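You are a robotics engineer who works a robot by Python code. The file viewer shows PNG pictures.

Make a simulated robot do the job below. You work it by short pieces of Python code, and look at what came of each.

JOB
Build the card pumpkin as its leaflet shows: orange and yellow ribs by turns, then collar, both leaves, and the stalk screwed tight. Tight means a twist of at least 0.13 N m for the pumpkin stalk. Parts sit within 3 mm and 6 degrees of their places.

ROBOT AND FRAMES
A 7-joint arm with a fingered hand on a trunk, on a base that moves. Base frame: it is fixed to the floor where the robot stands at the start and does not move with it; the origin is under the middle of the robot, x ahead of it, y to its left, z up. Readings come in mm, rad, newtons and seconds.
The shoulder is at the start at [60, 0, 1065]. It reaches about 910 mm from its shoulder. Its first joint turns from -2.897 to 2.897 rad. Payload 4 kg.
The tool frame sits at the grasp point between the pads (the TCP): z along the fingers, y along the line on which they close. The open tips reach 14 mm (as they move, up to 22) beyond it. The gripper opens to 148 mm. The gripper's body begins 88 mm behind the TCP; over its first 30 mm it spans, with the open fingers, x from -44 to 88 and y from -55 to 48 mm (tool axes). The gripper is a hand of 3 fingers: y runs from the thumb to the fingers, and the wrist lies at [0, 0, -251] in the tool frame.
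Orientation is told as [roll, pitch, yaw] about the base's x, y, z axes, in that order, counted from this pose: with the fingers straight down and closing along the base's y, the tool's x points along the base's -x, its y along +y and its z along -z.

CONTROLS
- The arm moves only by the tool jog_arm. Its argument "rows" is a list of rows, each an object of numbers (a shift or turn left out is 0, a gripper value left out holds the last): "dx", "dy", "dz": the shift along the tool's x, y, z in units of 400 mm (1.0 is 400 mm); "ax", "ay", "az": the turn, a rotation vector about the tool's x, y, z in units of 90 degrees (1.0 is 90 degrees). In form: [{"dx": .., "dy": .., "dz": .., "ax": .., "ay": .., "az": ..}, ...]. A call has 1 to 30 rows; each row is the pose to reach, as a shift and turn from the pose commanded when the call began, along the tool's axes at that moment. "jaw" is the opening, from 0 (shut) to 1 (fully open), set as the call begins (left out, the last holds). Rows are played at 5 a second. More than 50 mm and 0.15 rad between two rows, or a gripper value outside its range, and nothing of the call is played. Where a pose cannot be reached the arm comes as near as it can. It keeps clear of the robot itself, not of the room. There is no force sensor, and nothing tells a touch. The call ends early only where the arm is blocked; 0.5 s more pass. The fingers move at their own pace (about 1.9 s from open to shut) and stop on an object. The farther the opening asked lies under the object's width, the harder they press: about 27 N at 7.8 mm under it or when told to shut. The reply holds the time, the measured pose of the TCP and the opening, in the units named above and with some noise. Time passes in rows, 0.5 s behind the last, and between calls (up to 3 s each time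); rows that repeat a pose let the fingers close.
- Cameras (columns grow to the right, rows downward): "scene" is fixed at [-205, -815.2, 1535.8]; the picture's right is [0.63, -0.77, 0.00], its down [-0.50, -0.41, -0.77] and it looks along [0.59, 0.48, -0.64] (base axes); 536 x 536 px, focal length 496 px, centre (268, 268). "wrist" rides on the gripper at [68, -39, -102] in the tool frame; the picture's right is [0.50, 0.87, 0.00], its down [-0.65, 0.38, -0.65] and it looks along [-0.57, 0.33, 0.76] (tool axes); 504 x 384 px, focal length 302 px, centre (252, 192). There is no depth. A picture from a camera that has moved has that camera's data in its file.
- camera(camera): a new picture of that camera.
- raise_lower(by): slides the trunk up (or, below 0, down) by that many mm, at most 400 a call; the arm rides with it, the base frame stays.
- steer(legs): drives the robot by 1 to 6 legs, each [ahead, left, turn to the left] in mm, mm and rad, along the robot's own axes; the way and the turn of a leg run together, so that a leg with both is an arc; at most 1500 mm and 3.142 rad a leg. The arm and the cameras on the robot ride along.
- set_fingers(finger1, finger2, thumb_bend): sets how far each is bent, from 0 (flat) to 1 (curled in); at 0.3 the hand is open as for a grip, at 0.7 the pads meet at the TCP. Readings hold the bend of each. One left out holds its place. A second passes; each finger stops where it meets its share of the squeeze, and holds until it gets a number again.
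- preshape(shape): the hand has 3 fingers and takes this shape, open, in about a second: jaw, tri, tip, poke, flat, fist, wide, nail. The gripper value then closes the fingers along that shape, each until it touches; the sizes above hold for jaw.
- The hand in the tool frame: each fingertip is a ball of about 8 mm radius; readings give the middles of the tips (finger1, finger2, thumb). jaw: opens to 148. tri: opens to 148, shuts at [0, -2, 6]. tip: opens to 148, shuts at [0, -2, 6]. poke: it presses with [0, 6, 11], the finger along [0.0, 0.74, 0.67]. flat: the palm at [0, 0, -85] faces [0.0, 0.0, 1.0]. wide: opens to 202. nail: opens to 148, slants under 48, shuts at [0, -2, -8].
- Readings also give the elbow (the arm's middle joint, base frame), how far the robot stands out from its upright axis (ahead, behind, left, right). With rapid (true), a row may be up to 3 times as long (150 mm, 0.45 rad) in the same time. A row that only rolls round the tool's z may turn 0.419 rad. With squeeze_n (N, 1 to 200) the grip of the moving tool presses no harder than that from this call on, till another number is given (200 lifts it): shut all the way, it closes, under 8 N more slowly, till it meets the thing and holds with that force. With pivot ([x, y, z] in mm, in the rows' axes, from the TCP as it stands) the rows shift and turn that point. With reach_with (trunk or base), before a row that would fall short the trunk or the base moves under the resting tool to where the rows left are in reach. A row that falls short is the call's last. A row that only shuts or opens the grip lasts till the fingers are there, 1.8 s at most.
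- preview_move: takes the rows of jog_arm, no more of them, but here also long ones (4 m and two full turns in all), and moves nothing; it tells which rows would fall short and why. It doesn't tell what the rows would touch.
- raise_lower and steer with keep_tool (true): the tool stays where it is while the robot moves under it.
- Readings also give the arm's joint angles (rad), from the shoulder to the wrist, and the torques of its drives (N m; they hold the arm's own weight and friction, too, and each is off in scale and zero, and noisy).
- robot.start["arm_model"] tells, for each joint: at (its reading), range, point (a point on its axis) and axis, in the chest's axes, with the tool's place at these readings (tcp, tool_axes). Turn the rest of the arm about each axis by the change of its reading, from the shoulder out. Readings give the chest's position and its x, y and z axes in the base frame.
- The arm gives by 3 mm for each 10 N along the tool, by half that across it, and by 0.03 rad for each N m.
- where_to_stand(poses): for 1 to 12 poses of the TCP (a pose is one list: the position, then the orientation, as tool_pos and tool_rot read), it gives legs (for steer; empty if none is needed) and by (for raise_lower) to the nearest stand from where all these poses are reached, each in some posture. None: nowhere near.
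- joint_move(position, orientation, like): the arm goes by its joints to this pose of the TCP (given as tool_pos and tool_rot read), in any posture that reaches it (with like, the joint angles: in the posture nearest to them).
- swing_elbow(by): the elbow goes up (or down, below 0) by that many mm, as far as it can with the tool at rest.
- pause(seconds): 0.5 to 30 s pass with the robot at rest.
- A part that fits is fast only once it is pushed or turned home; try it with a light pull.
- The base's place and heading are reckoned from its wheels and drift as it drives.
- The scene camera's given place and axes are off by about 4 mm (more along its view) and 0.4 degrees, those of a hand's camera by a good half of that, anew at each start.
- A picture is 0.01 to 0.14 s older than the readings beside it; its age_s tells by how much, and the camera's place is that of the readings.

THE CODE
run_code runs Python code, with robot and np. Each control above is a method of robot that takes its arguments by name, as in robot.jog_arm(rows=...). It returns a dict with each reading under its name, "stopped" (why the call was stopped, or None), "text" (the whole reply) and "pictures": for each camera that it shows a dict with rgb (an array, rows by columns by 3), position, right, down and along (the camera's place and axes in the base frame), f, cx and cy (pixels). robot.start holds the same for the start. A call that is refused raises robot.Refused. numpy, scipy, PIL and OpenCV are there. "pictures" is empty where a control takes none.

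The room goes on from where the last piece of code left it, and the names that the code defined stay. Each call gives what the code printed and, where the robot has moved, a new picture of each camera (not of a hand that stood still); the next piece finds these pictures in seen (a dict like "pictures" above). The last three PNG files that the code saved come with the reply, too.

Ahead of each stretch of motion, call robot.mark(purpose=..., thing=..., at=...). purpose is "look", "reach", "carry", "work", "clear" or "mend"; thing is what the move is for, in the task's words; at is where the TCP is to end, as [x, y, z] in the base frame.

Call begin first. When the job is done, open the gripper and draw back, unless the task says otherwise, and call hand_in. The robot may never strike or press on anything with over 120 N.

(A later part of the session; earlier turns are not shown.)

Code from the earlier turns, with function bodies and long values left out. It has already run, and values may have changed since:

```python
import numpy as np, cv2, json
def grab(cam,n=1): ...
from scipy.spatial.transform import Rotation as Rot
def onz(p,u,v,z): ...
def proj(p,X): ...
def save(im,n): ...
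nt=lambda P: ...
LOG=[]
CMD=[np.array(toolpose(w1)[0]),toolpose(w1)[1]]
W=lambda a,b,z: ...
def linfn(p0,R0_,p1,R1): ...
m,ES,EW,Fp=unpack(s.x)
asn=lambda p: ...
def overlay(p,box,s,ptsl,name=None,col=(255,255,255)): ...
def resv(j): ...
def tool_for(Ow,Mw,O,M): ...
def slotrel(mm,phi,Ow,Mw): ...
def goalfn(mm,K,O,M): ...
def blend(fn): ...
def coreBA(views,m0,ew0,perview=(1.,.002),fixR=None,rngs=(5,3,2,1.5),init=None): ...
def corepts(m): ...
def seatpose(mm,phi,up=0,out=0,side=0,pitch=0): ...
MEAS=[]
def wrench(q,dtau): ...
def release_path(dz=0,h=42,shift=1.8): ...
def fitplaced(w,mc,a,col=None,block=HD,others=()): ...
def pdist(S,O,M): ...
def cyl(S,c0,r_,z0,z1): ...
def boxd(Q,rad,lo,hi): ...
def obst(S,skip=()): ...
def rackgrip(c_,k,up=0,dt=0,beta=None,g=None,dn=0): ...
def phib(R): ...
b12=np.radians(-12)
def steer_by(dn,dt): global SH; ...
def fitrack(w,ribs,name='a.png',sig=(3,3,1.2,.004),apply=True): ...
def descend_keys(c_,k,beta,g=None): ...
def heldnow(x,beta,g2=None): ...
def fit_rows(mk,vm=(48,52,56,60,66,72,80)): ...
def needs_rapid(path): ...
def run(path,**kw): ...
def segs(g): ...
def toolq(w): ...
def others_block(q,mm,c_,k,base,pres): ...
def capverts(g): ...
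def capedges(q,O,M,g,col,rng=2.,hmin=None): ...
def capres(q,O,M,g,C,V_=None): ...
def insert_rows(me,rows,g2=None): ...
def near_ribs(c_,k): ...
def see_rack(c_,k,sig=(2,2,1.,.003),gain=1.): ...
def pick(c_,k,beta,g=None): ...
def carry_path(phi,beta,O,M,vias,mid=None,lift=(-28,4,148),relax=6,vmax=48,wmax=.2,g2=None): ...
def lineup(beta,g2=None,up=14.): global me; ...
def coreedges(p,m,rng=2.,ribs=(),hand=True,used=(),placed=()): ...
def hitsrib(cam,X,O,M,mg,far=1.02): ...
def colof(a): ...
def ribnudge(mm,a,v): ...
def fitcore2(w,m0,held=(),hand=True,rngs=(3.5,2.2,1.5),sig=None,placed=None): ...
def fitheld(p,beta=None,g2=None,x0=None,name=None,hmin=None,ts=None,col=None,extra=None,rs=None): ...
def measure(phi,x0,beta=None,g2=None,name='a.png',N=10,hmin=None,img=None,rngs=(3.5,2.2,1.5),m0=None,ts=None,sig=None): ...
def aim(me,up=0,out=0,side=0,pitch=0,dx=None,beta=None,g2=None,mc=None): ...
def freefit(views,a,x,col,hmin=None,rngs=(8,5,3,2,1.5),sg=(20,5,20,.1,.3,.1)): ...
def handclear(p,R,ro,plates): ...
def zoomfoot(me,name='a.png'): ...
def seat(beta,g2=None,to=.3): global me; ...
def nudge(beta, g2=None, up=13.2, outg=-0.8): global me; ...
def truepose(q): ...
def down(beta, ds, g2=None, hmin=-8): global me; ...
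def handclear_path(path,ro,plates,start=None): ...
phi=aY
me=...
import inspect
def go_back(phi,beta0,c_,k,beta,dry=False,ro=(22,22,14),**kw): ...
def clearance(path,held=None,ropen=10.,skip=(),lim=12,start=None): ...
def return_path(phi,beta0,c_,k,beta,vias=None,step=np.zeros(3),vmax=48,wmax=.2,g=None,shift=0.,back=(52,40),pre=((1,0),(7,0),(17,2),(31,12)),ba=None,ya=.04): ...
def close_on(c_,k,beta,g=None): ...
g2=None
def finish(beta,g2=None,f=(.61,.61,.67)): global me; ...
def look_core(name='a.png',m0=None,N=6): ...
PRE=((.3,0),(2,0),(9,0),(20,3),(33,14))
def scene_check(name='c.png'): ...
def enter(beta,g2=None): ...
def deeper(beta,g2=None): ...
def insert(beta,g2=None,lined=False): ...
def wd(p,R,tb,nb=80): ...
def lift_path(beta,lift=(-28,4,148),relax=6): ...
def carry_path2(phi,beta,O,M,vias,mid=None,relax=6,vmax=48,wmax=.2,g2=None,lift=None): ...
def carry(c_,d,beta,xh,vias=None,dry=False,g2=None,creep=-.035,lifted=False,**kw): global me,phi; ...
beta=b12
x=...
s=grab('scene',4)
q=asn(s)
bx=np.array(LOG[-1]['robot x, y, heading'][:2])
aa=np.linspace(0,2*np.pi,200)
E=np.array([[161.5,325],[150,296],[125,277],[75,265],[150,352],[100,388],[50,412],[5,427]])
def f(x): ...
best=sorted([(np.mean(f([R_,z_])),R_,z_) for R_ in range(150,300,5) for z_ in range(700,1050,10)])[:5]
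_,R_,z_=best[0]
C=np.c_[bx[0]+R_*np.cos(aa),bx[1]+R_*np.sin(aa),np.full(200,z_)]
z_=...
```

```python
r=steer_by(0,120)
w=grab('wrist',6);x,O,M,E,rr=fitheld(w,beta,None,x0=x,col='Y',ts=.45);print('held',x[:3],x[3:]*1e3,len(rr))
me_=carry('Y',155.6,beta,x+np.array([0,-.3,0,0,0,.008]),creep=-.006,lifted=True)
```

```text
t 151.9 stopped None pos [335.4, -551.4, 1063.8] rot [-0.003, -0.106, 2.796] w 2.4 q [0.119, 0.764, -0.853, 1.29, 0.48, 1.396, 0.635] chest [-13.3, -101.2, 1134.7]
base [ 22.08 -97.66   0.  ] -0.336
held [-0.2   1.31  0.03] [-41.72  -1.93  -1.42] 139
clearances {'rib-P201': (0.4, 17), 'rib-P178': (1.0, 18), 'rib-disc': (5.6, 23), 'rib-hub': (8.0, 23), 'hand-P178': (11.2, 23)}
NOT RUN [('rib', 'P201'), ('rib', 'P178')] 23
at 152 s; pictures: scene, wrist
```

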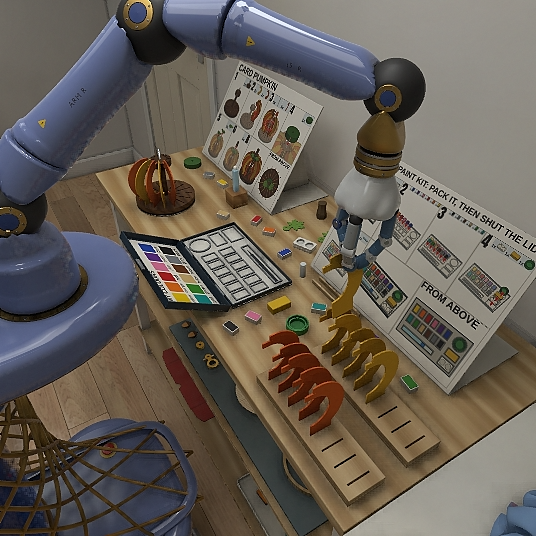

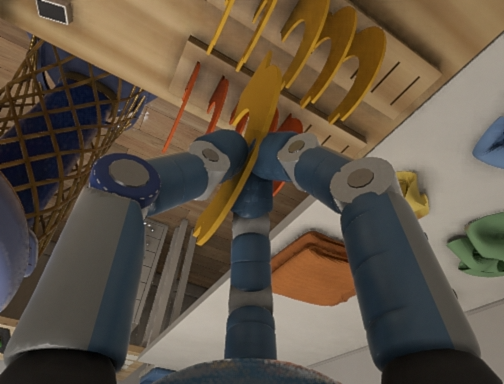

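```python
xq=x+np.array([0,-.3,0,0,0,.008]);A=nt(CMD[0]);print(A)
VO=[(-.02,132,40,-3),(0,80,27,-3),(0,38,11,0),(0,19,-.5,0)]
mid=[(W(440,-170,1066),.3),(W(375,160,1066),.78)]
path=carry('Y',155.6,beta,xq,creep=-.006,lifted=True,vias=VO,mid=mid,dry=True)
print(np.array([nt(p) for p,_ in path]).round())
```

```text
[ 504.38 -404.15 1064.17]
clearances {'rib-P178': (9.2, 23), 'rib-disc': (5.6, 23), 'rib-hub': (8.0, 23), 'hand-P178': (11.2, 23)}
23 rows: every row is in reach | sim end [-1.18  0.8  -0.17  1.42 -0.16  0.96  0.  ]
NOT RUN [] 23
[[ 500. -389. 1064.]
 [ 490. -357. 1065.]
 [ 478. -313. 1065.]
 [ 465. -268. 1066.]
 [ 453. -223. 1066.]
 [ 442. -178. 1066.]
 [ 431. -133. 1066.]
 [ 420.  -88. 1066.]
 [ 411.  -43. 1066.]
 [ 401.    2. 1066.]
 [ 393.   47. 1066.]
 [ 385.   93. 1066.]
 [ 377.  139. 1066.]
 [ 370.  185. 1066.]
 [ 365.  231. 1065.]
 [ 359.  277. 1063.]
 [ 356.  323. 1060.]
 [ 358.  365. 1050.]
 [ 366.  360. 1011.]
 [ 373.  355.  981.]
 [ 380.  350.  959.]
 [ 387.  347.  945.]
 [ 391.  345.  939.]]
at 152 s; pictures: scene, wrist
```

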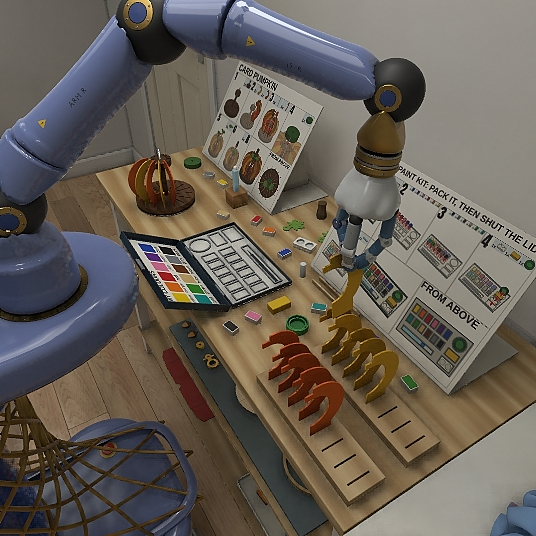

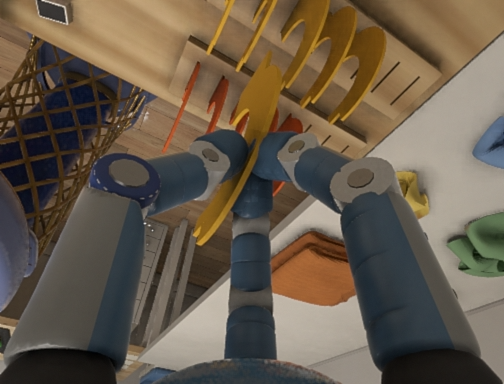

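```python
from scipy.ndimage import gaussian_filter1d
def resample2(fn,vmax=46,wmax=.14,ease=(.35,.25),N=500,amax=15.,sm=7):
    ss=np.linspace(0,1,N);ps=[fn(s) for s in ss];P=np.array([p for p,_ in ps]);Rs=Rot.from_matrix(np.array([R for _,R in ps]))
    dl=np.linalg.norm(np.diff(P,axis=0),axis=1);c=np.maximum(dl,(Rs[:-1].inv()*Rs[1:]).magnitude()/wmax*vmax)+1e-9;L=np.r_[0,np.cumsum(c)]
    M_=max(int(L[-1]/2),20);l=np.linspace(0,L[-1],M_);h=l[1];Q=np.stack([np.interp(l,L,P[:,i]) for i in range(3)],1)
    Qs=gaussian_filter1d(np.vstack([2*Q[0]-Q[:0:-1],Q,2*Q[-1]-Q[-2::-1]]),sm/h,axis=0)[M_-1:2*M_-1]
    kap=np.r_[0,np.linalg.norm(np.diff(Qs,2,axis=0),axis=1)/h**2,0];v=np.minimum(vmax,np.sqrt(amax/np.maximum(kap,1e-6)))
    a0,a1=ease[0]*vmax,ease[1]*vmax;v[0]=min(v[0],a0*.5);v[-1]=min(v[-1],a1*.5)
    for i in range(1,M_): v[i]=min(v[i],np.sqrt(v[i-1]**2+2*a0*h))
    for i in range(M_-2,-1,-1): v[i]=min(v[i],np.sqrt(v[i+1]**2+2*(a1 if l[-1]-l[i]<100 else a0)*h))
    T=np.r_[0,np.cumsum(2*h/(v[1:]+v[:-1]))];k=int(np.ceil(T[-1]));out=[]
    for x in np.interp(np.arange(1,k+1)*T[-1]/k,T,l):
        R=fn(float(np.interp(x,L,ss)))[1];out.append((np.array([np.interp(x,l,Qs[:,i]) for i in range(3)]),R))
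    return out
def lagged(path,tau=.6):
    # the path as a lagging arm runs it (tau in rows)
    pts=[tuple(CMD)]+list(path)+[path[-1]]*2;p,R=pts[0];out=[];k=1-np.exp(-.25/tau)
    for a,b in zip(pts[:-1],pts[1:]):
        fn=linfn(*a,*b)
        for s_ in (.25,.5,.75,1):
            p1,R1=fn(s_);p=p+(p1-p)*k;R=R@Rot.from_rotvec(Rot.from_matrix(R.T@R1).as_rotvec()*k).as_matrix()
        out.append((p,R))
    return out
src=inspect.getsource(carry_path2).replace('return resample(','return resample2(');exec(src)
src=inspect.getsource(carry_path).replace('pre+resample(','pre+resample2(');exec(src)
VO=[(-.02,122,40,-7),(0,72,25,-5),(0,36,9,-1),(0,19,-.5,0)]
path=carry('Y',155.6,beta,xq,creep=-.006,lifted=True,vias=VO,mid=mid,dry=True)
print(np.array([nt(p) for p,_ in path]).round()[-12:]);clearance(lagged(path),heldnow(x,beta),lim=20)
```

```text
clearances {'rib-P178': (8.0, 18), 'rib-disc': (5.6, 24), 'rib-hub': (8.0, 24), 'hand-P178': (11.2, 24)}
24 rows: every row is in reach | sim end [-1.18  0.8  -0.17  1.42 -0.16  0.96  0.  ]
NOT RUN [] 24
[[ 376.  149. 1066.]
 [ 369.  196. 1065.]
 [ 364.  244. 1063.]
 [ 359.  291. 1060.]
 [ 356.  334. 1054.]
 [ 357.  360. 1047.]
 [ 361.  368. 1037.]
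 [ 366.  364. 1012.]
 [ 374.  357.  982.]
 [ 381.  351.  960.]
 [ 388.  347.  946.]
 [ 391.  345.  939.]]
clearances {'rib-Y1': (15.1, 1), 'rib-Y0': (16.3, 2), 'rib-P201': (12.9, 18), 'rib-P178': (6.9, 18), 'hand-P178': (11.3, 26), 'rib-disc': (5.8, 26), 'rib-hub': (8.2, 26), 'rib-rod': (16.1, 26), 'rib-post': (14.0, 26)}
at 152 s; pictures: scene, wrist
```

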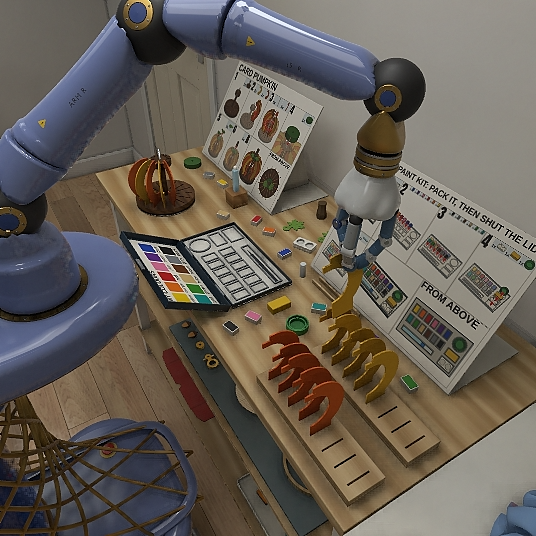

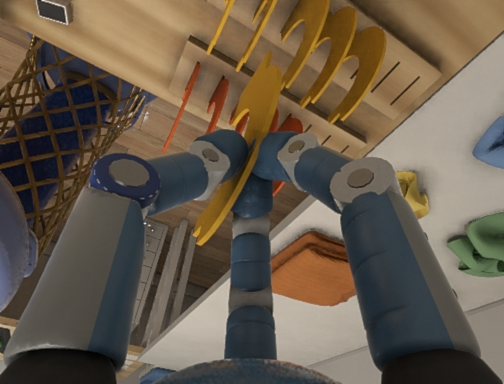

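```python
VO=[(-.02,141,38,-8),(0,78,25,-5),(0,36,9,-1),(0,19,-.5,0)]
mid=[(W(440,-170,1068),.3),(W(375,160,1072),.78)]
src=inspect.getsource(carry).replace("cl=clearance(path,(O,M));","cl=clearance(path,(O,M));cl2=clearance(lagged(path),(O,M));").replace("    if not check(path,dry)","    bad+=[a for a,b in cl2.items() if b[1]>4 and b[0]<(4.5 if b[1]>=N-3 else 7)]\n    if not check(path,dry)");exec(src)
me_=carry('Y',155.6,beta,xq,creep=-.006,lifted=True,vias=VO,mid=mid)
```

```text
clearances {'rib-P178': (9.3, 25), 'rib-disc': (5.6, 25), 'rib-hub': (8.0, 25), 'hand-P178': (11.2, 25)}
clearances {'rib-P178': (9.3, 27), 'rib-disc': (5.8, 27), 'rib-hub': (8.2, 27), 'hand-P178': (11.3, 27)}
at the core 157.3 [-1.169, 0.782, -0.154, 1.438, -0.164, 0.955, 0.007]
held [-0.02  1.61  0.68] [-58.48 -12.31  -6.06] 104 0.08 | core [-3.   -1.03 -2.46 -0.4   0.69 -0.96] 56 0.08 | arm [-5.04 -1.78  1.44]
  out/side/up  foot in [ 2.54  0.93 22.16] foot out [ 2.53  0.72 21.39] tab [ 4.54  2.67 22.39] grip [ 4.48  2.36 21.4 ] {178: [0.0, 0.2, 0.3, 0.4], 223: [0.0, 0.1, -1.0, 0.7], 201: [0.1, 0.0, -0.3, 0.9], 246: [-0.1, 0.0, -0.7, -0.4]}
at 157 s; pictures: scene, wrist, a.png
```

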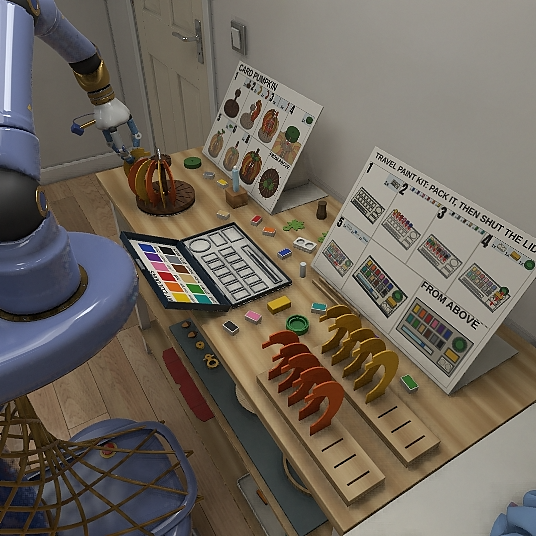

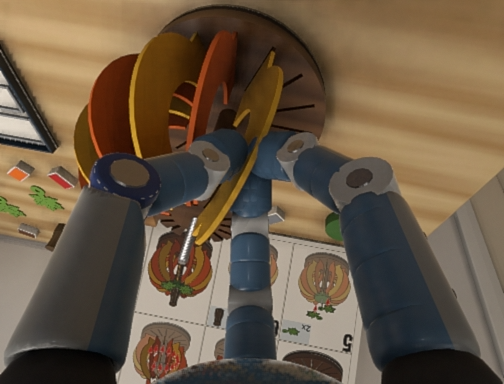

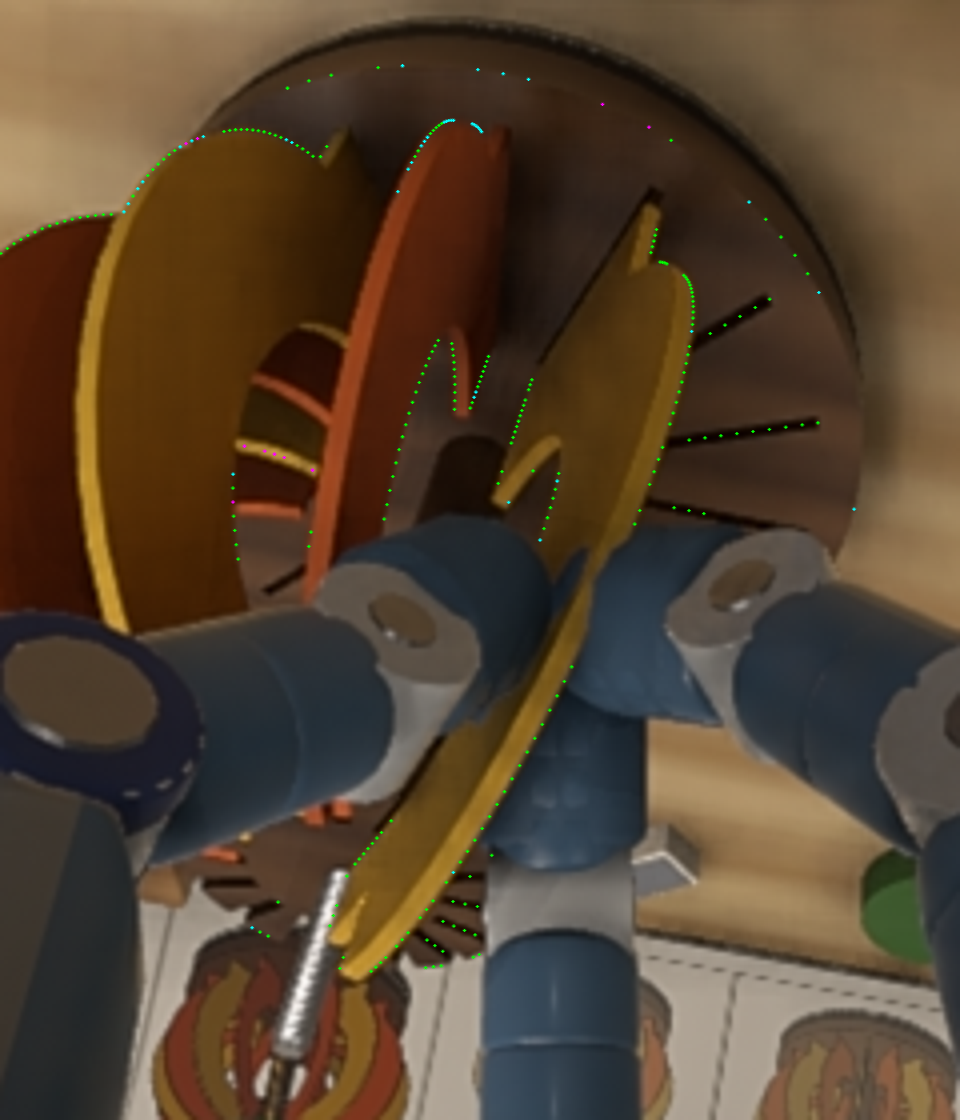

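```python
print(insert(beta,g2))
```

```text
held [0.1  1.61 0.64] [-59.34 -10.32  -5.71] 95 0.09 | core [-1.13  0.36 -0.2   1.04  0.51 -0.42] 61 0.08 | arm [-3.36 -0.69  3.37]
  out/side/up  foot in [-1.99  0.54 16.23] foot out [-2.02  0.37 14.51] tab [ 2.49  0.2  16.72] grip [ 2.32 -0.01 14.5 ] {178: [0.1, 0.1, 0.5, 0.5], 201: [0.1, 0.1, -0.3, 1.0], 223: [0.0, 0.1, -0.9, 0.7], 246: [-0.1, 0.0, -0.3, -1.0]}
held [0.24 1.59 0.49] [-58.94  -6.79  -4.65] 96 0.08 | core [-2.22  1.06 -1.47 -1.11  1.26 -0.95] 63 0.09 | arm [-4.42 -0.29  1.17]
  out/side/up  foot in [-1.63  0.04 14.14] foot out [-1.67 -0.08 12.32] tab [ 3.13 -0.19 14.66] grip [ 2.94 -0.34 12.3 ] {178: [0.1, 0.2, 0.3, 0.6], 201: [0.1, 0.1, -0.3, 1.0], 223: [0.0, 0.1, -0.9, 0.6], 246: [-0.1, 0.0, -0.5, -0.5]}
held [0.64 1.63 0.31] [-56.76   2.32  -5.12] 100 0.09 | core [-0.67  0.42 -1.58 -0.23  0.73 -0.91] 66 0.11 | arm [-2.18 -0.83  2.35]
  out/side/up  foot in [-1.77 -0.31 11.87] foot out [-1.83 -0.4   9.67] tab [ 3.98 -0.76 12.47] grip [ 3.75 -0.87  9.62] {178: [0.1, 0.2, 0.4, 0.6], 201: [0.1, 0.1, -0.4, 1.0], 223: [0.0, 0.1, -1.0, 0.7], 246: [-0.1, -0.0, -0.4, -1.0]}
force [ 0.38  0.12 -0.2 ]
held [0.77 1.72 0.43] [-58.13   3.74  -5.7 ] 99 0.1 | core [-0.74  0.72 -1.37 -1.28  2.28 -0.23] 73 0.08 | arm [-2.33 -0.17  1.06]
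  out/side/up  foot in [-1.36  0.13  7.26] foot out [-1.42 -0.02  5.03] tab [ 4.49 -0.17  7.88] grip [ 4.25 -0.35  4.98] {178: [0.1, 0.2, 0.3, 0.4], 201: [0.1, 0.1, -0.3, 1.0], 223: [0.0, 0.0, -0.9, 0.6], 246: [-0.1, -0.0, -0.4, -1.1]}
force [-0.18 -0.22  0.05]
force [ 0.36 -0.17 -0.47]
held [0.69 1.66 0.4 ] [-52.96   7.71  -8.7 ] 101 0.12 | core [-1.26 -0.3  -4.11 -0.34  0.57 -0.02] 70 0.07 | arm [-2.58 -1.27  1.68]
  out/side/up  foot in [-1.56 -0.1  -0.45] foot out [-1.56 -0.05 -0.77] tab [-0.74 -0.41 -0.35] grip [-0.77 -0.34 -0.76] {178: [0.0, 0.2, 0.2, 0.4], 201: [0.1, 0.1, -0.4, 0.9], 223: [0.0, 0.0, -1.0, 0.6], 246: [-0.1, -0.0, -0.4, -1.3]}
[[14.6, 7.0, 4.8], [-13.1, 8.0, 5.5], [-0.4, -13.5, 6.3]] [0.66, 0.66, 0.68]
{156: [-0.1, -0.1, -0.1, 0.4], 178: [0.1, 0.1, 0.3, 0.4], 201: [0.1, 0.1, -0.4, 0.9], 223: [0.0, 0.0, -1.0, 0.6], 246: [-0.1, -0.0, -0.4, -1.4]} [-1.33 -0.41 -0.   -0.31  0.   -0.  ]
True
at 163 s; pictures: scene, wrist, a.png
```

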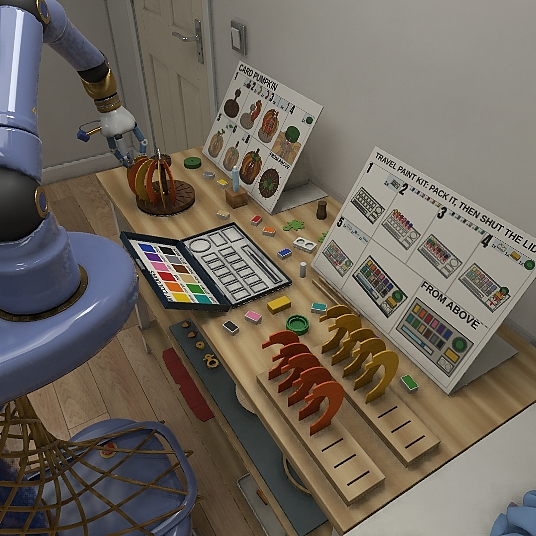

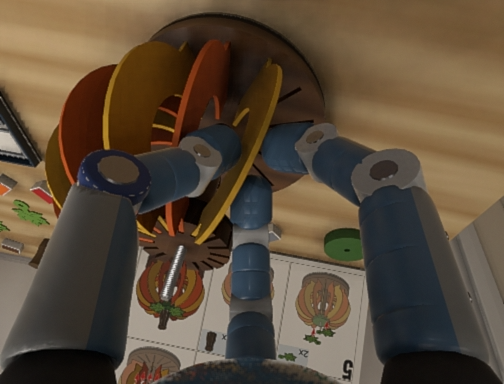

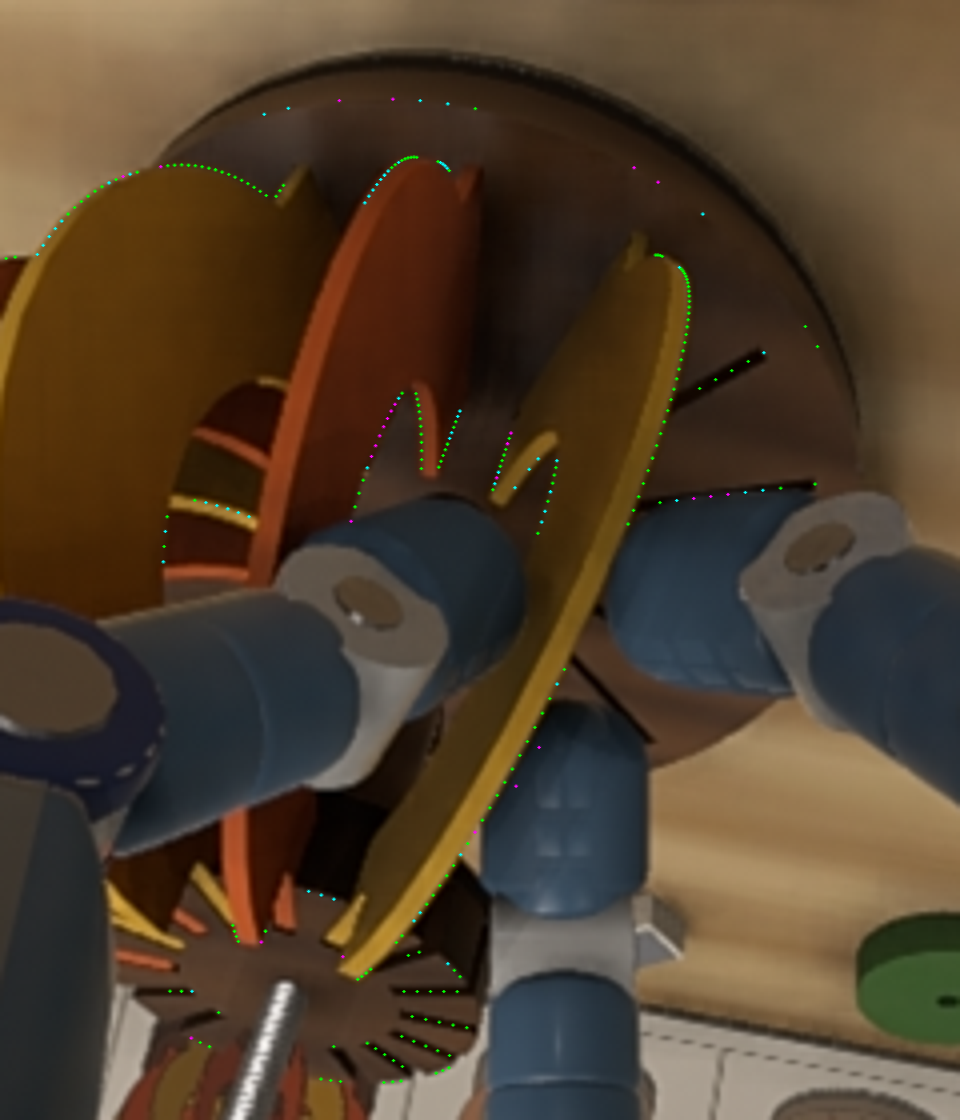

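```python
def offs(M_): return np.mean([q['tp']-q['cmd'][0] for q in M_],0),np.mean([Rot.from_matrix(q['R']@q['cmd'][1].T).as_rotvec() for q in M_],0)*1e3
print(offs(MEAS[-6:]),offs(MEAS[-12:-6]),offs(MEAS[-17:-12]))
for l in LOG[-12:]: print(l['time_s'],l['robot x, y, heading'],l['chest position'],np.array(l['chest axes'])[0])
for l in LOG[-16:-12]: print(l['time_s'],l['robot x, y, heading'],l['chest position'],np.array(l['chest axes'])[0])
```

```text
(array([-3.32, -0.84,  1.85]), array([ 4.31,  1.02, -4.94])) (array([ 1.35, -0.15, -0.91]), array([-1.41,  1.96, -5.72])) (array([ 0.95,  0.04, -0.72]), array([ 1.63,  5.09, -4.47]))
145.3 [-55.1, -215.4, -0.336] [-55.5, -215.1, 1134.1] [ 0.94 -0.33 -0.  ]
146.6 [-55.1, -215.4, -0.336] [-55.4, -215.1, 1134.1] [ 0.94 -0.33 -0.  ]
148.1 [-55.1, -215.4, -0.336] [-55.5, -215.1, 1134.1] [ 0.94 -0.33 -0.  ]
150.2 [-55.1, -215.4, -0.336] [-56.1, -216.6, 1135.2] [ 0.94 -0.33 -0.  ]
151.9 [-12.0, -99.4, -0.336] [-13.3, -101.2, 1134.7] [ 0.94 -0.33 -0.  ]
157.3 [-12.1, -99.7, -0.336] [-13.4, -101.1, 1134.8] [ 0.94 -0.33  0.  ]
158.1 [-12.1, -99.7, -0.336] [-13.3, -101.0, 1134.8] [ 0.94 -0.33  0.  ]
158.6 [-12.1, -99.7, -0.336] [-13.4, -101.0, 1134.8] [ 0.94 -0.33  0.  ]
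159.6 [-12.1, -99.7, -0.336] [-13.4, -101.1, 1134.8] [ 0.94 -0.33  0.  ]
160.5 [-12.1, -99.7, -0.336] [-13.3, -101.0, 1134.8] [ 0.94 -0.33 -0.  ]
161.4 [-12.1, -99.7, -0.336] [-13.4, -101.1, 1134.8] [ 0.94 -0.33  0.  ]
162.7 [-12.1, -99.7, -0.336] [-13.4, -101.1, 1134.8] [ 0.94 -0.33  0.  ]
136.3 [-55.1, -215.4, -0.336] [-55.4, -214.7, 1134.8] [ 0.94 -0.33 -0.  ]
137.1 [-55.1, -215.4, -0.336] [-55.4, -214.7, 1134.8] [ 0.94 -0.33 -0.  ]
138.0 [-55.1, -215.4, -0.336] [-55.5, -214.8, 1134.8] [ 0.94 -0.33  0.  ]
139.3 [-55.1, -215.4, -0.336] [-55.5, -214.8, 1134.8] [ 0.94 -0.33  0.  ]
at 163 s; pictures: none, as the robot has not moved
```

```python
def recal(k=5,dp0=np.array([1.1,0,-.8]),dr0=np.array([0,3.,-5.])):
    dp,dr=offs(MEAS[-k:]);print('recal',dp-dp0,dr-dr0)
    CMD[0]=CMD[0]+dp-dp0;CMD[1]=Rot.from_rotvec((dr-dr0)/1e3*.8).as_matrix()@CMD[1]
recal(6)
exec(inspect.getsource(return_path).replace('pre+resample(','pre+resample2('))
src=inspect.getsource(go_back).replace("cl=clearance(path,ropen=ro,lim=10)","cl=clearance(path,ropen=ro,lim=10);cl2=clearance(lagged(path),ropen=ro,lim=10)").replace("    if not check(path,dry)","    bad+=[a for a,b in cl2.items() if b[1]>6 and b[0]<7]\n    if not check(path,dry)");exec(src)
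path=go_back(phi,beta,'O',4,b12,ro=(22,22,14),shift=1.,pre=PRE,back=(42,52),vias=[(W(375,150,1000),.72),(W(400,-300,1000),.17)],dry=True)
print(np.array([nt(p) for p,_ in path]).round()[:12])
```

```text
recal [-4.42 -0.84  2.65] [ 4.31 -1.98  0.06]
clearances {'hand-P178': (0.2, 1), 'hand-P156': (1.0, 1)}
clearances {'hand-P178': (0.1, 1), 'hand-P156': (1.0, 3)}
28 rows: every row is in reach | sim end [ 0.34  0.92 -0.81  1.35  0.47  1.24  0.43]
NOT RUN [] 28
[[ 393.  344.  919.]
 [ 392.  345.  919.]
 [ 385.  348.  919.]
 [ 375.  352.  922.]
 [ 364.  357.  933.]
 [ 359.  361.  955.]
 [ 355.  359.  973.]
 [ 353.  345.  981.]
 [ 356.  307.  989.]
 [ 362.  261.  995.]
 [ 368.  215.  998.]
 [ 373.  169. 1000.]]
at 163 s; pictures: scene, wrist
```

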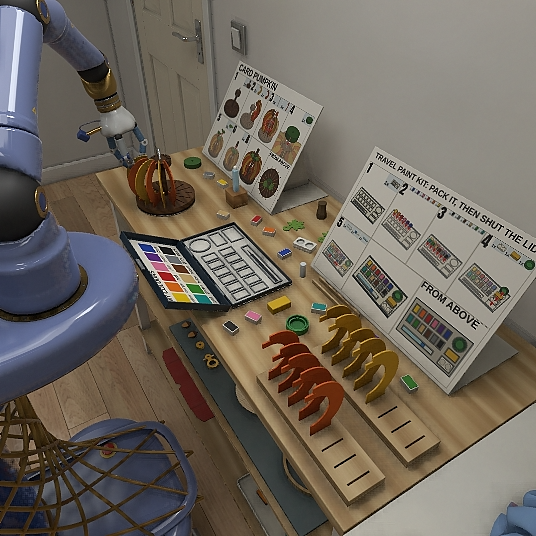

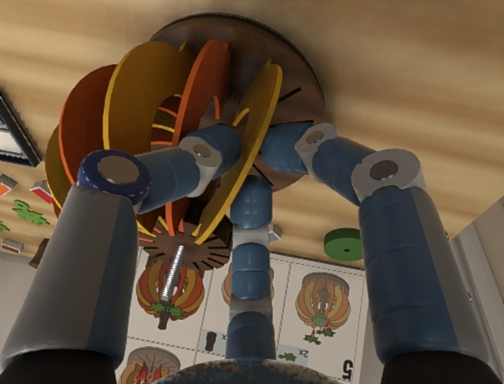

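```python
r=go_back(phi,beta,'O',4,b12,ro=(22,22,14),shift=1.,pre=PRE,back=(42,52),vias=[(W(375,150,1000),.72),(W(400,-300,1000),.17)])
if isinstance(r,dict): see_rack('O',4,sig=(4,4,2,.004));scene_check('a.png');print(r['err'])
```

```text
clearances {'hand-P178': (0.2, 1), 'hand-P156': (1.0, 1)}
clearances {'hand-P178': (0.1, 1), 'hand-P156': (1.0, 3)}
at the rack 168.7 [0.346, 0.913, -0.803, 1.347, 0.463, 1.246, 0.436]
rack shift n,t,z [-0.6   0.69  0.48] turn 2.5 leans {('O', 1): -27.0, ('O', 2): 31.0, ('O', 3): 28.0, ('O', 4): 26.0} [75, 108, 46, 111]
in command space [-0.25 -0.27 -2.15]
Traceback (most recent call last):
  File "code114", line 3, in <module>
    if isinstance(r,dict): see_rack('O',4,sig=(4,4,2,.004));scene_check('a.png');print(r['err'])
                                                                                       ~^^^^^^^
KeyError: 'err'
at 169 s; pictures: scene, wrist, c.png, a.png
```

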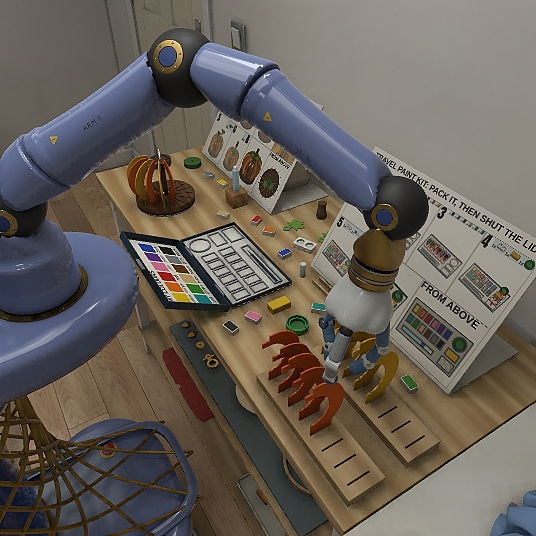

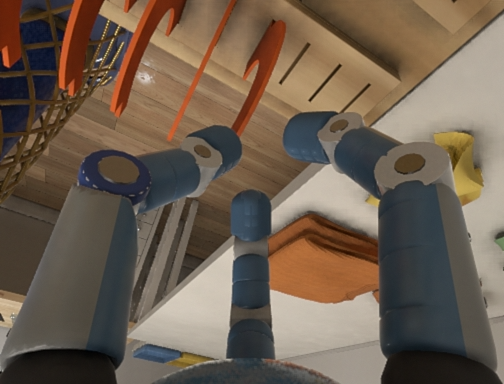

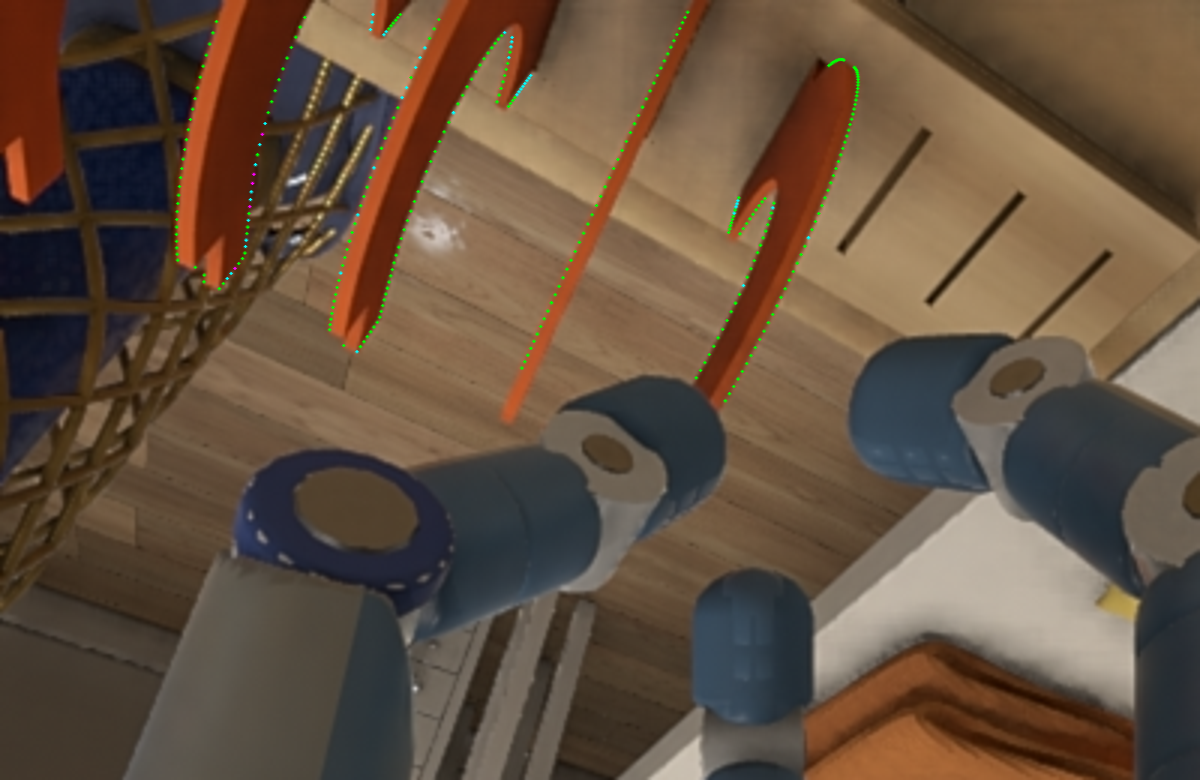

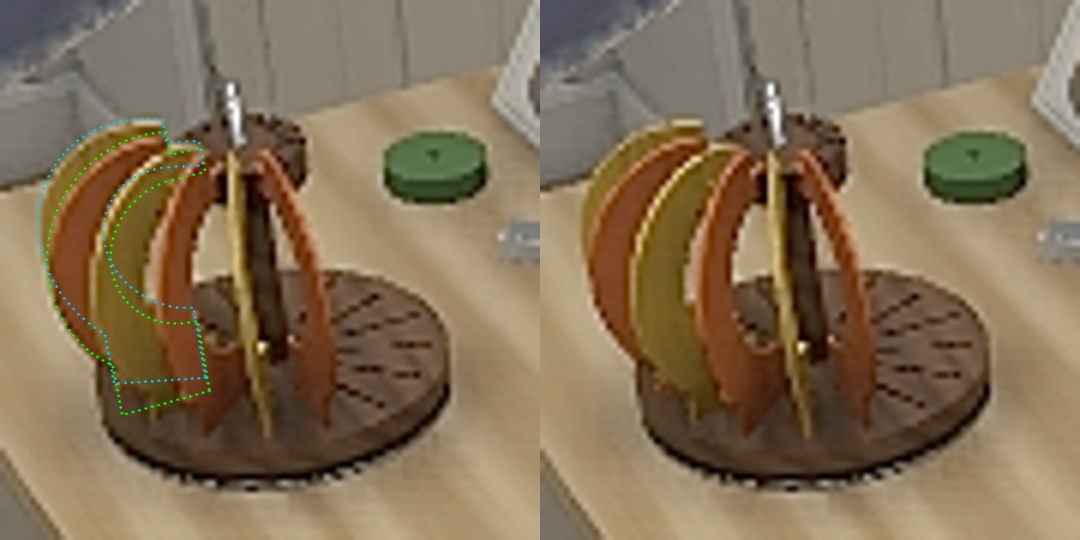

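```python
m['zr']-=1.0
beta=b12
xh=pick('O',4,beta)
VO=[(-.02,143,34,-8,3),(0,78,23,-5,1),(0,36,9,-1),(0,19,-.5,0)]
mid=[(W(415,-200,1068),.3),(W(385,170,1072),.8)]
if np.abs(xh[:3]).max()<2.5 and np.abs(xh[3:]).max()<.06: me_=carry('O',133.1,beta,xh,creep=-.04,vias=VO,mid=mid,lift=(-8,30,148))
```

```text
clearances {'hand-O4': (2.5, 5), 'hand-O3': (-0.4, 5)}
closed 1.5 [[6.7, 3.9, 5.3], [-5.1, 4.9, 6.4], [0.1, -10.4, 6.3]] 171.6
held [-0.25  1.01  1.79] [-16.42  -6.51   2.64] 127 0.11
clearances {'hand-O3': (5.0, 1), 'rib-P156': (9.3, 29), 'rib-disc': (5.6, 29), 'hand-P156': (10.6, 29), 'rib-hub': (8.0, 29)}
clearances {'hand-O3': (4.7, 1), 'rib-O3': (11.0, 8), 'rib-P156': (9.3, 31), 'rib-disc': (5.8, 31), 'rib-hub': (8.2, 31), 'hand-P156': (10.7, 31)}
at the core 177.9 [-1.115, 0.972, -0.134, 1.082, -0.115, 1.216, 0.321]
held [0.28 1.82 1.9 ] [-37.65   9.83  -6.58] 119 0.12 | core [-0.45  1.09 -2.51 -0.46  0.5  -1.31] 57 0.11 | arm [ 2.34  0.78 -2.23]
  out/side/up  foot in [-2.3   0.08 19.16] foot out [-2.35  0.02 17.27] tab [ 2.65 -1.73 19.69] grip [ 2.46 -1.76 17.23] {156: [0.2, -0.1, -0.1, 0.3], 178: [0.0, 0.2, 0.4, 1.3], 201: [0.1, 0.1, -0.6, 0.9], 223: [-0.0, 0.0, -0.6, -0.3]}
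at 178 s; pictures: scene, wrist, b.png, a.png
```

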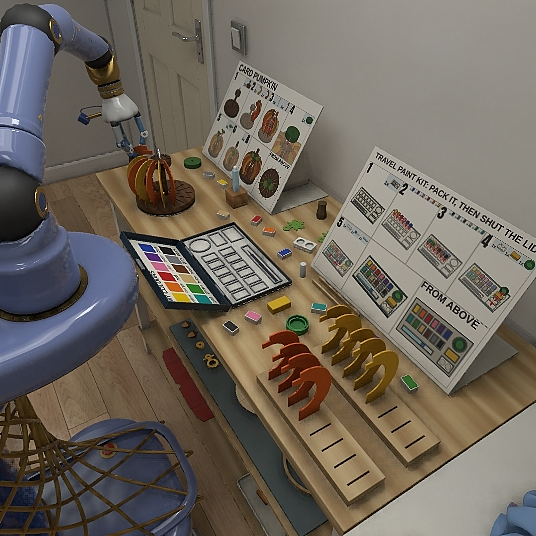

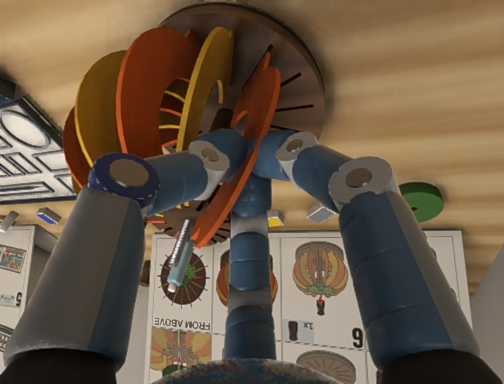

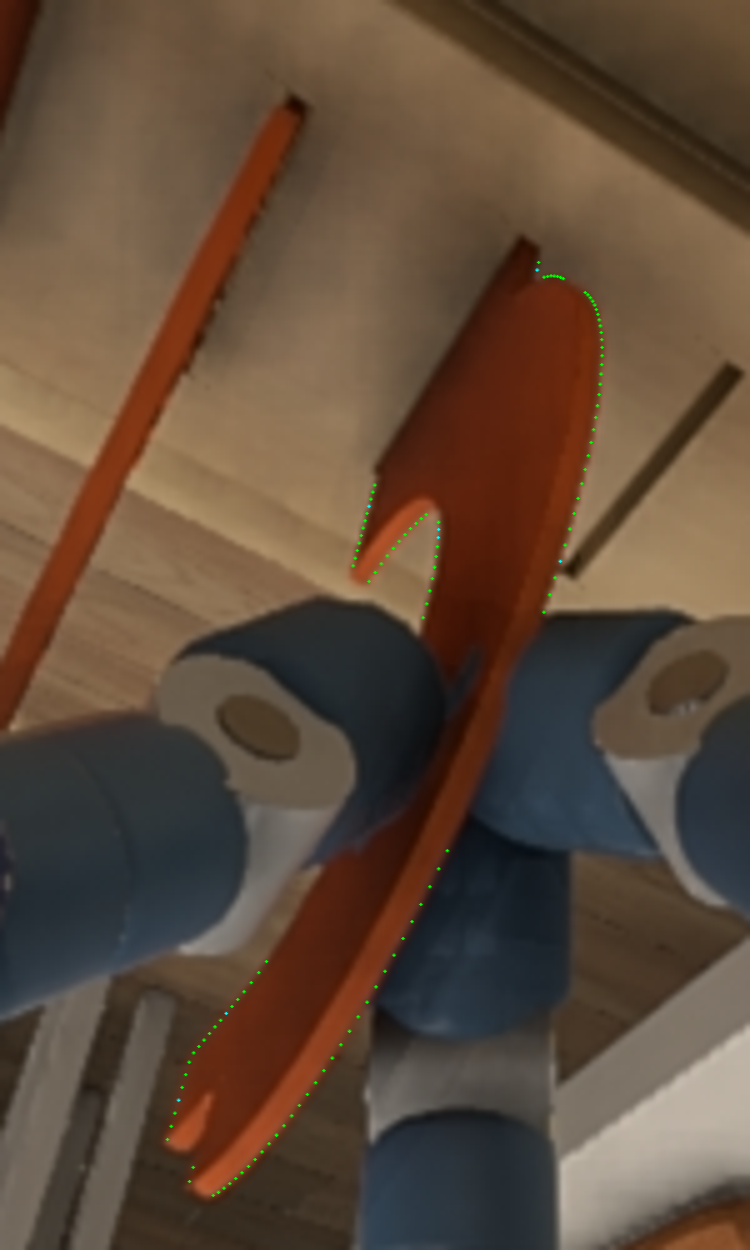

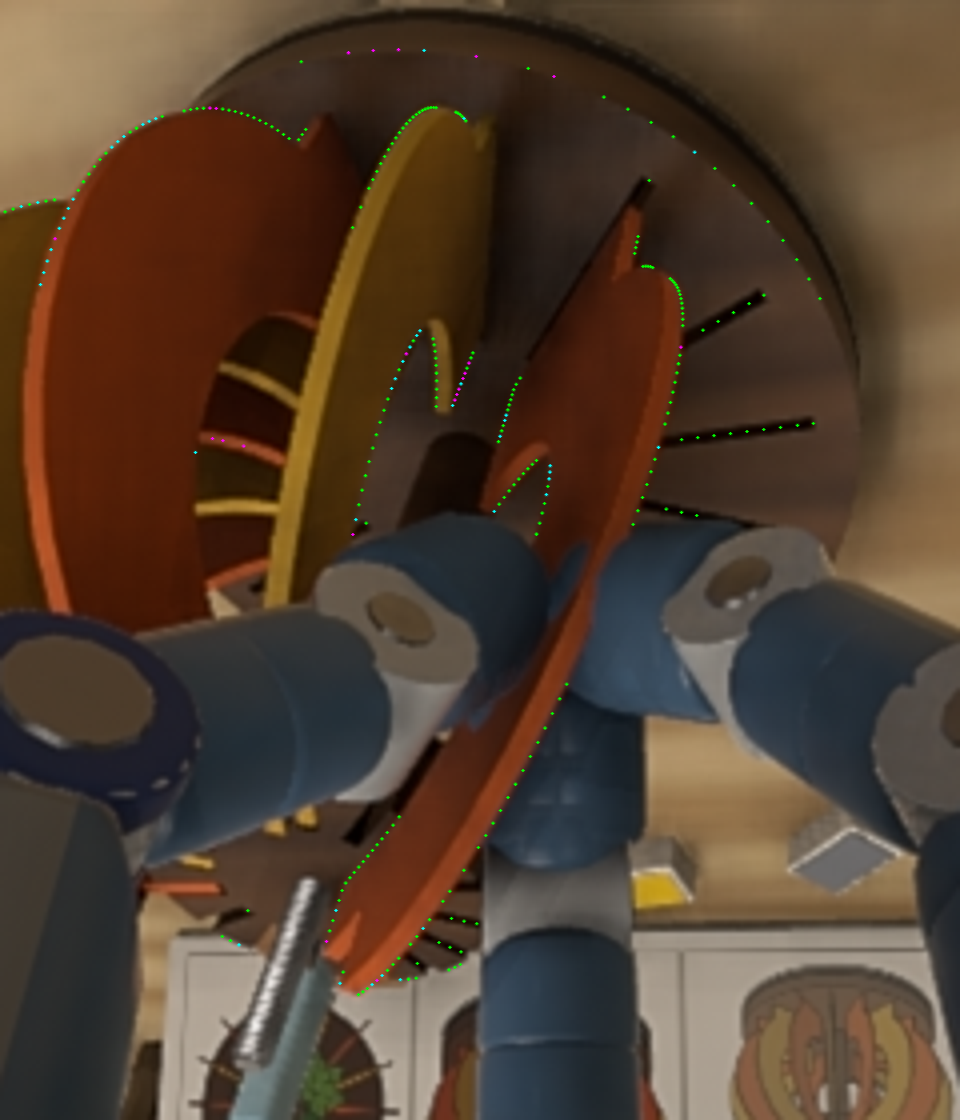

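```python
m['zr']+=1.5
print(insert(beta,g2))
```

```text
held [0.43 1.86 1.9 ] [-37.27  12.68  -6.19] 108 0.13 | core [-0.63  0.29 -1.51 -0.47  0.97 -2.34] 60 0.1 | arm [ 2.12 -0.55 -0.95]
  out/side/up  foot in [-2.82  0.37 17.23] foot out [-2.87  0.5  15.26] tab [ 2.31 -0.19 17.78] grip [ 2.11 -0.01 15.24] {156: [0.3, -0.1, -0.1, 0.3], 178: [0.0, 0.3, 0.4, 1.3], 201: [0.1, 0.1, -0.5, 1.1], 223: [-0.1, 0.0, -0.5, -0.7]}
held [0.51 1.9  2.02] [-37.89  13.14  -5.73] 112 0.1 | core [-0.32 -0.22 -4.34 -1.19  2.22 -1.28] 61 0.1 | arm [ 2.91 -0.93 -1.39]
  out/side/up  foot in [-2.17 -0.77 14.95] foot out [-2.22 -0.48 13.03] tab [ 2.87 -1.22 15.5 ] grip [ 2.67 -0.83 13.  ] {156: [0.2, -0.2, -0.2, 0.1], 178: [-0.0, 0.2, 0.3, 1.1], 201: [0.1, 0.0, -0.5, 0.7], 223: [-0.1, 0.0, -0.5, -0.6]}
STOP after nudge [-0.52 -0.23 -0.97]
False
at 179 s; pictures: scene, wrist, a.png, b.png
```

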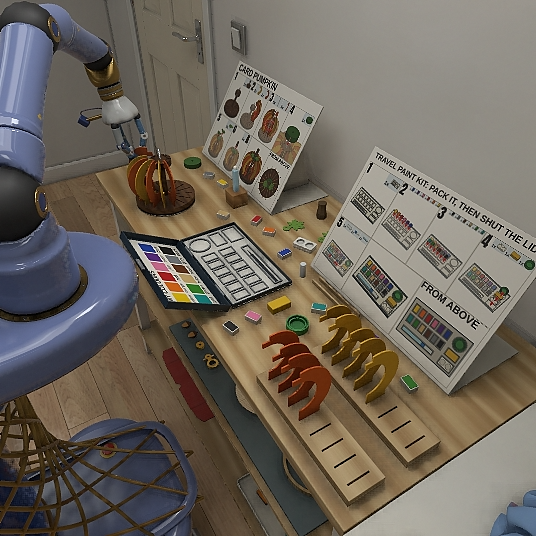

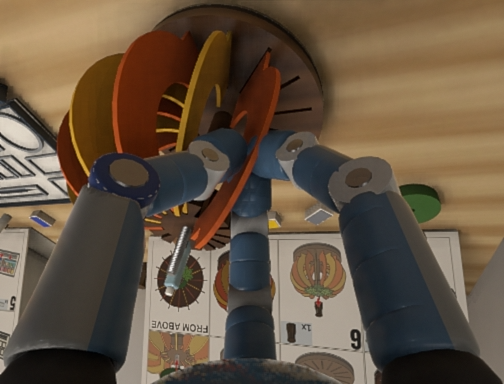

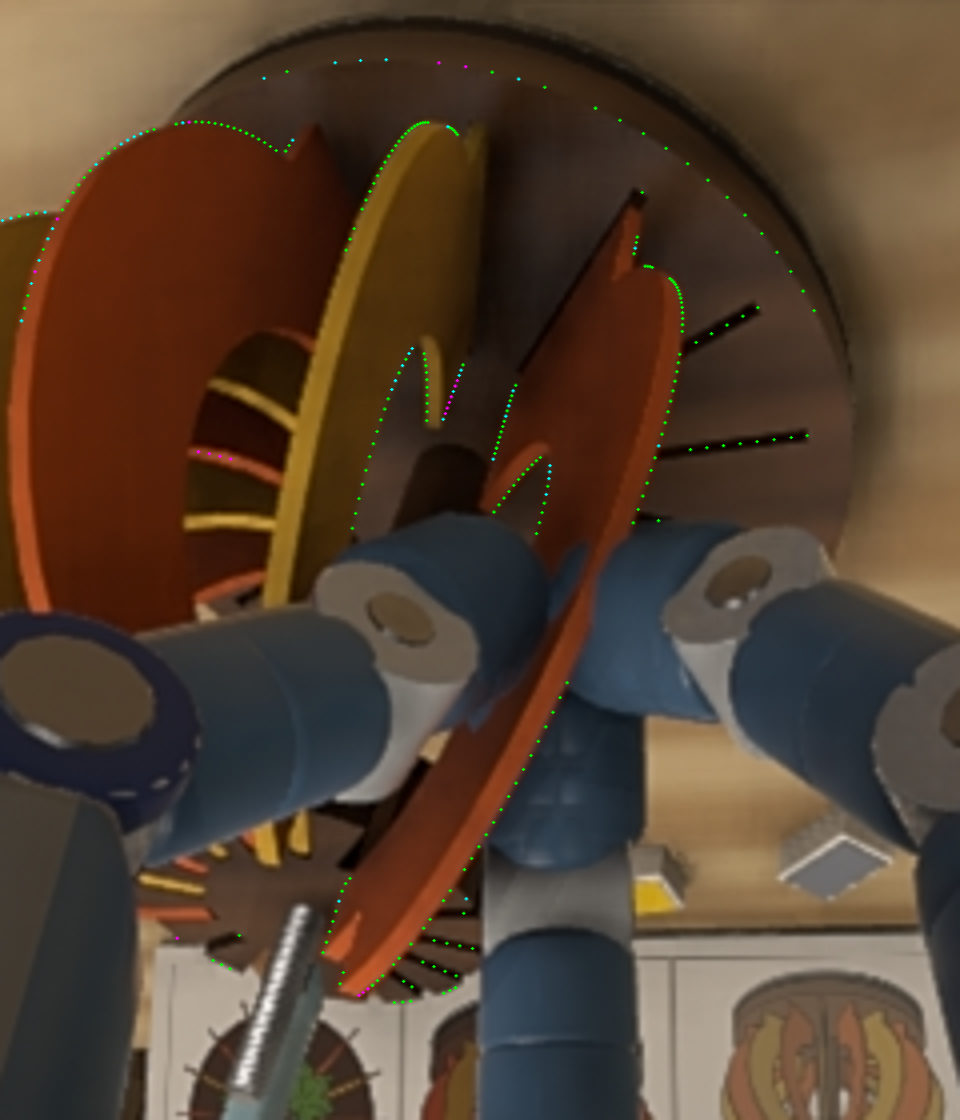

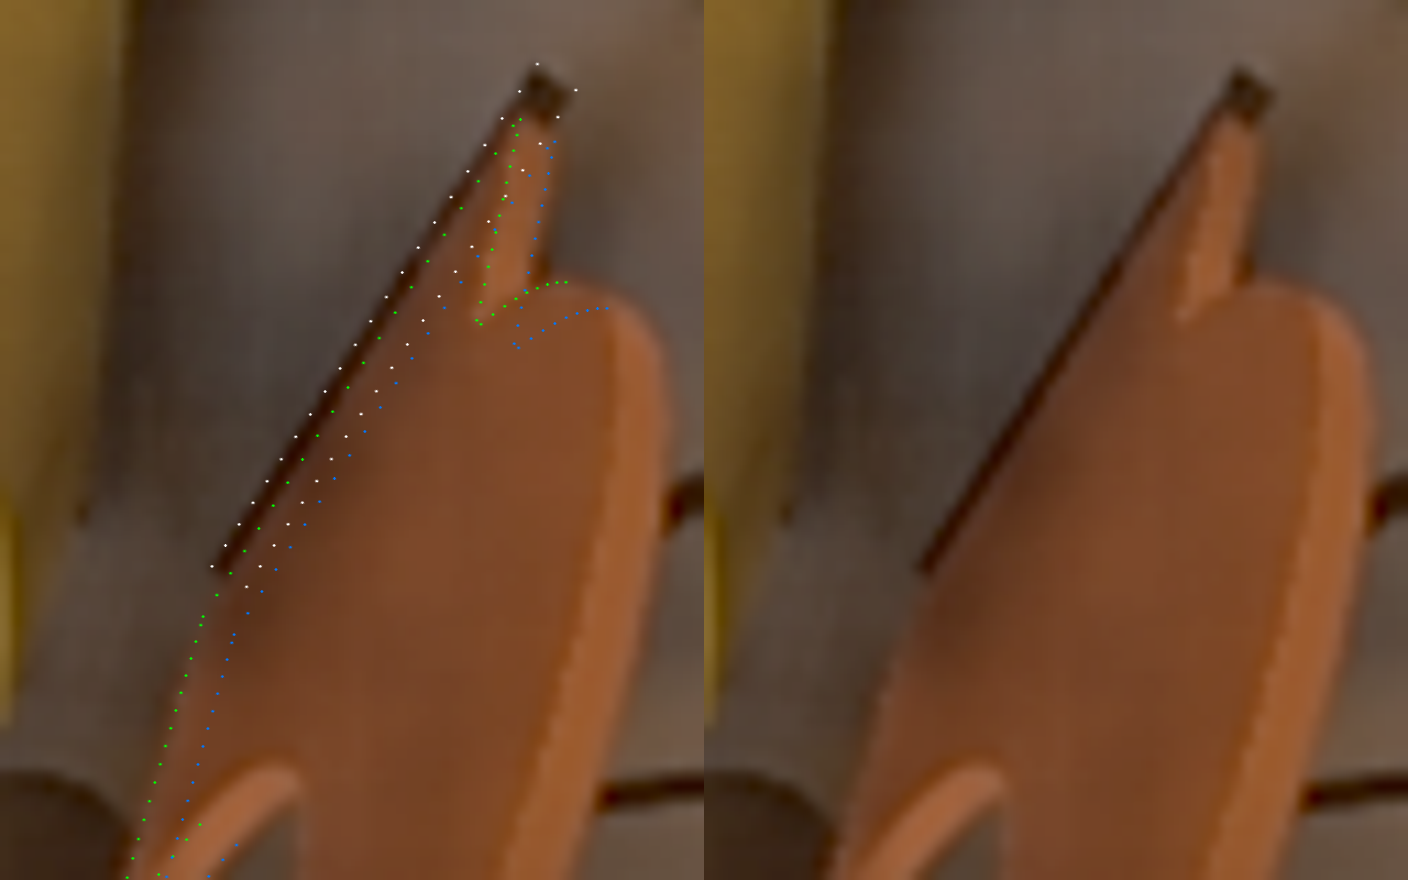

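```python
F=down(beta,[(.6,.7,.35),(1.5,1.2,.35),(2.6,1.3,.35),(3.7,1.3,.35),(3.7,1.3,.35)],g2);zoomfoot(me,'b.png')
```

```text
held [0.87 1.84 1.94] [-35.01  20.77  -4.03] 102 0.11 | core [-0.71 -0.44 -3.75  0.49  1.49 -0.23] 62 0.08 | arm [ 2.22 -0.76 -0.25]
  out/side/up  foot in [-0.89 -0.12 11.03] foot out [-0.95  0.21  8.82] tab [ 4.9  -0.95 11.64] grip [ 4.66 -0.5   8.77] {156: [0.1, -0.1, -0.3, 0.2], 178: [-0.0, 0.2, 0.3, 1.2], 201: [0.1, -0.0, -0.6, 0.5], 223: [-0.1, 0.0, -0.6, -0.6]}
force [0.13 0.13 0.19]
at 180 s; pictures: scene, wrist, a.png, b.png
```

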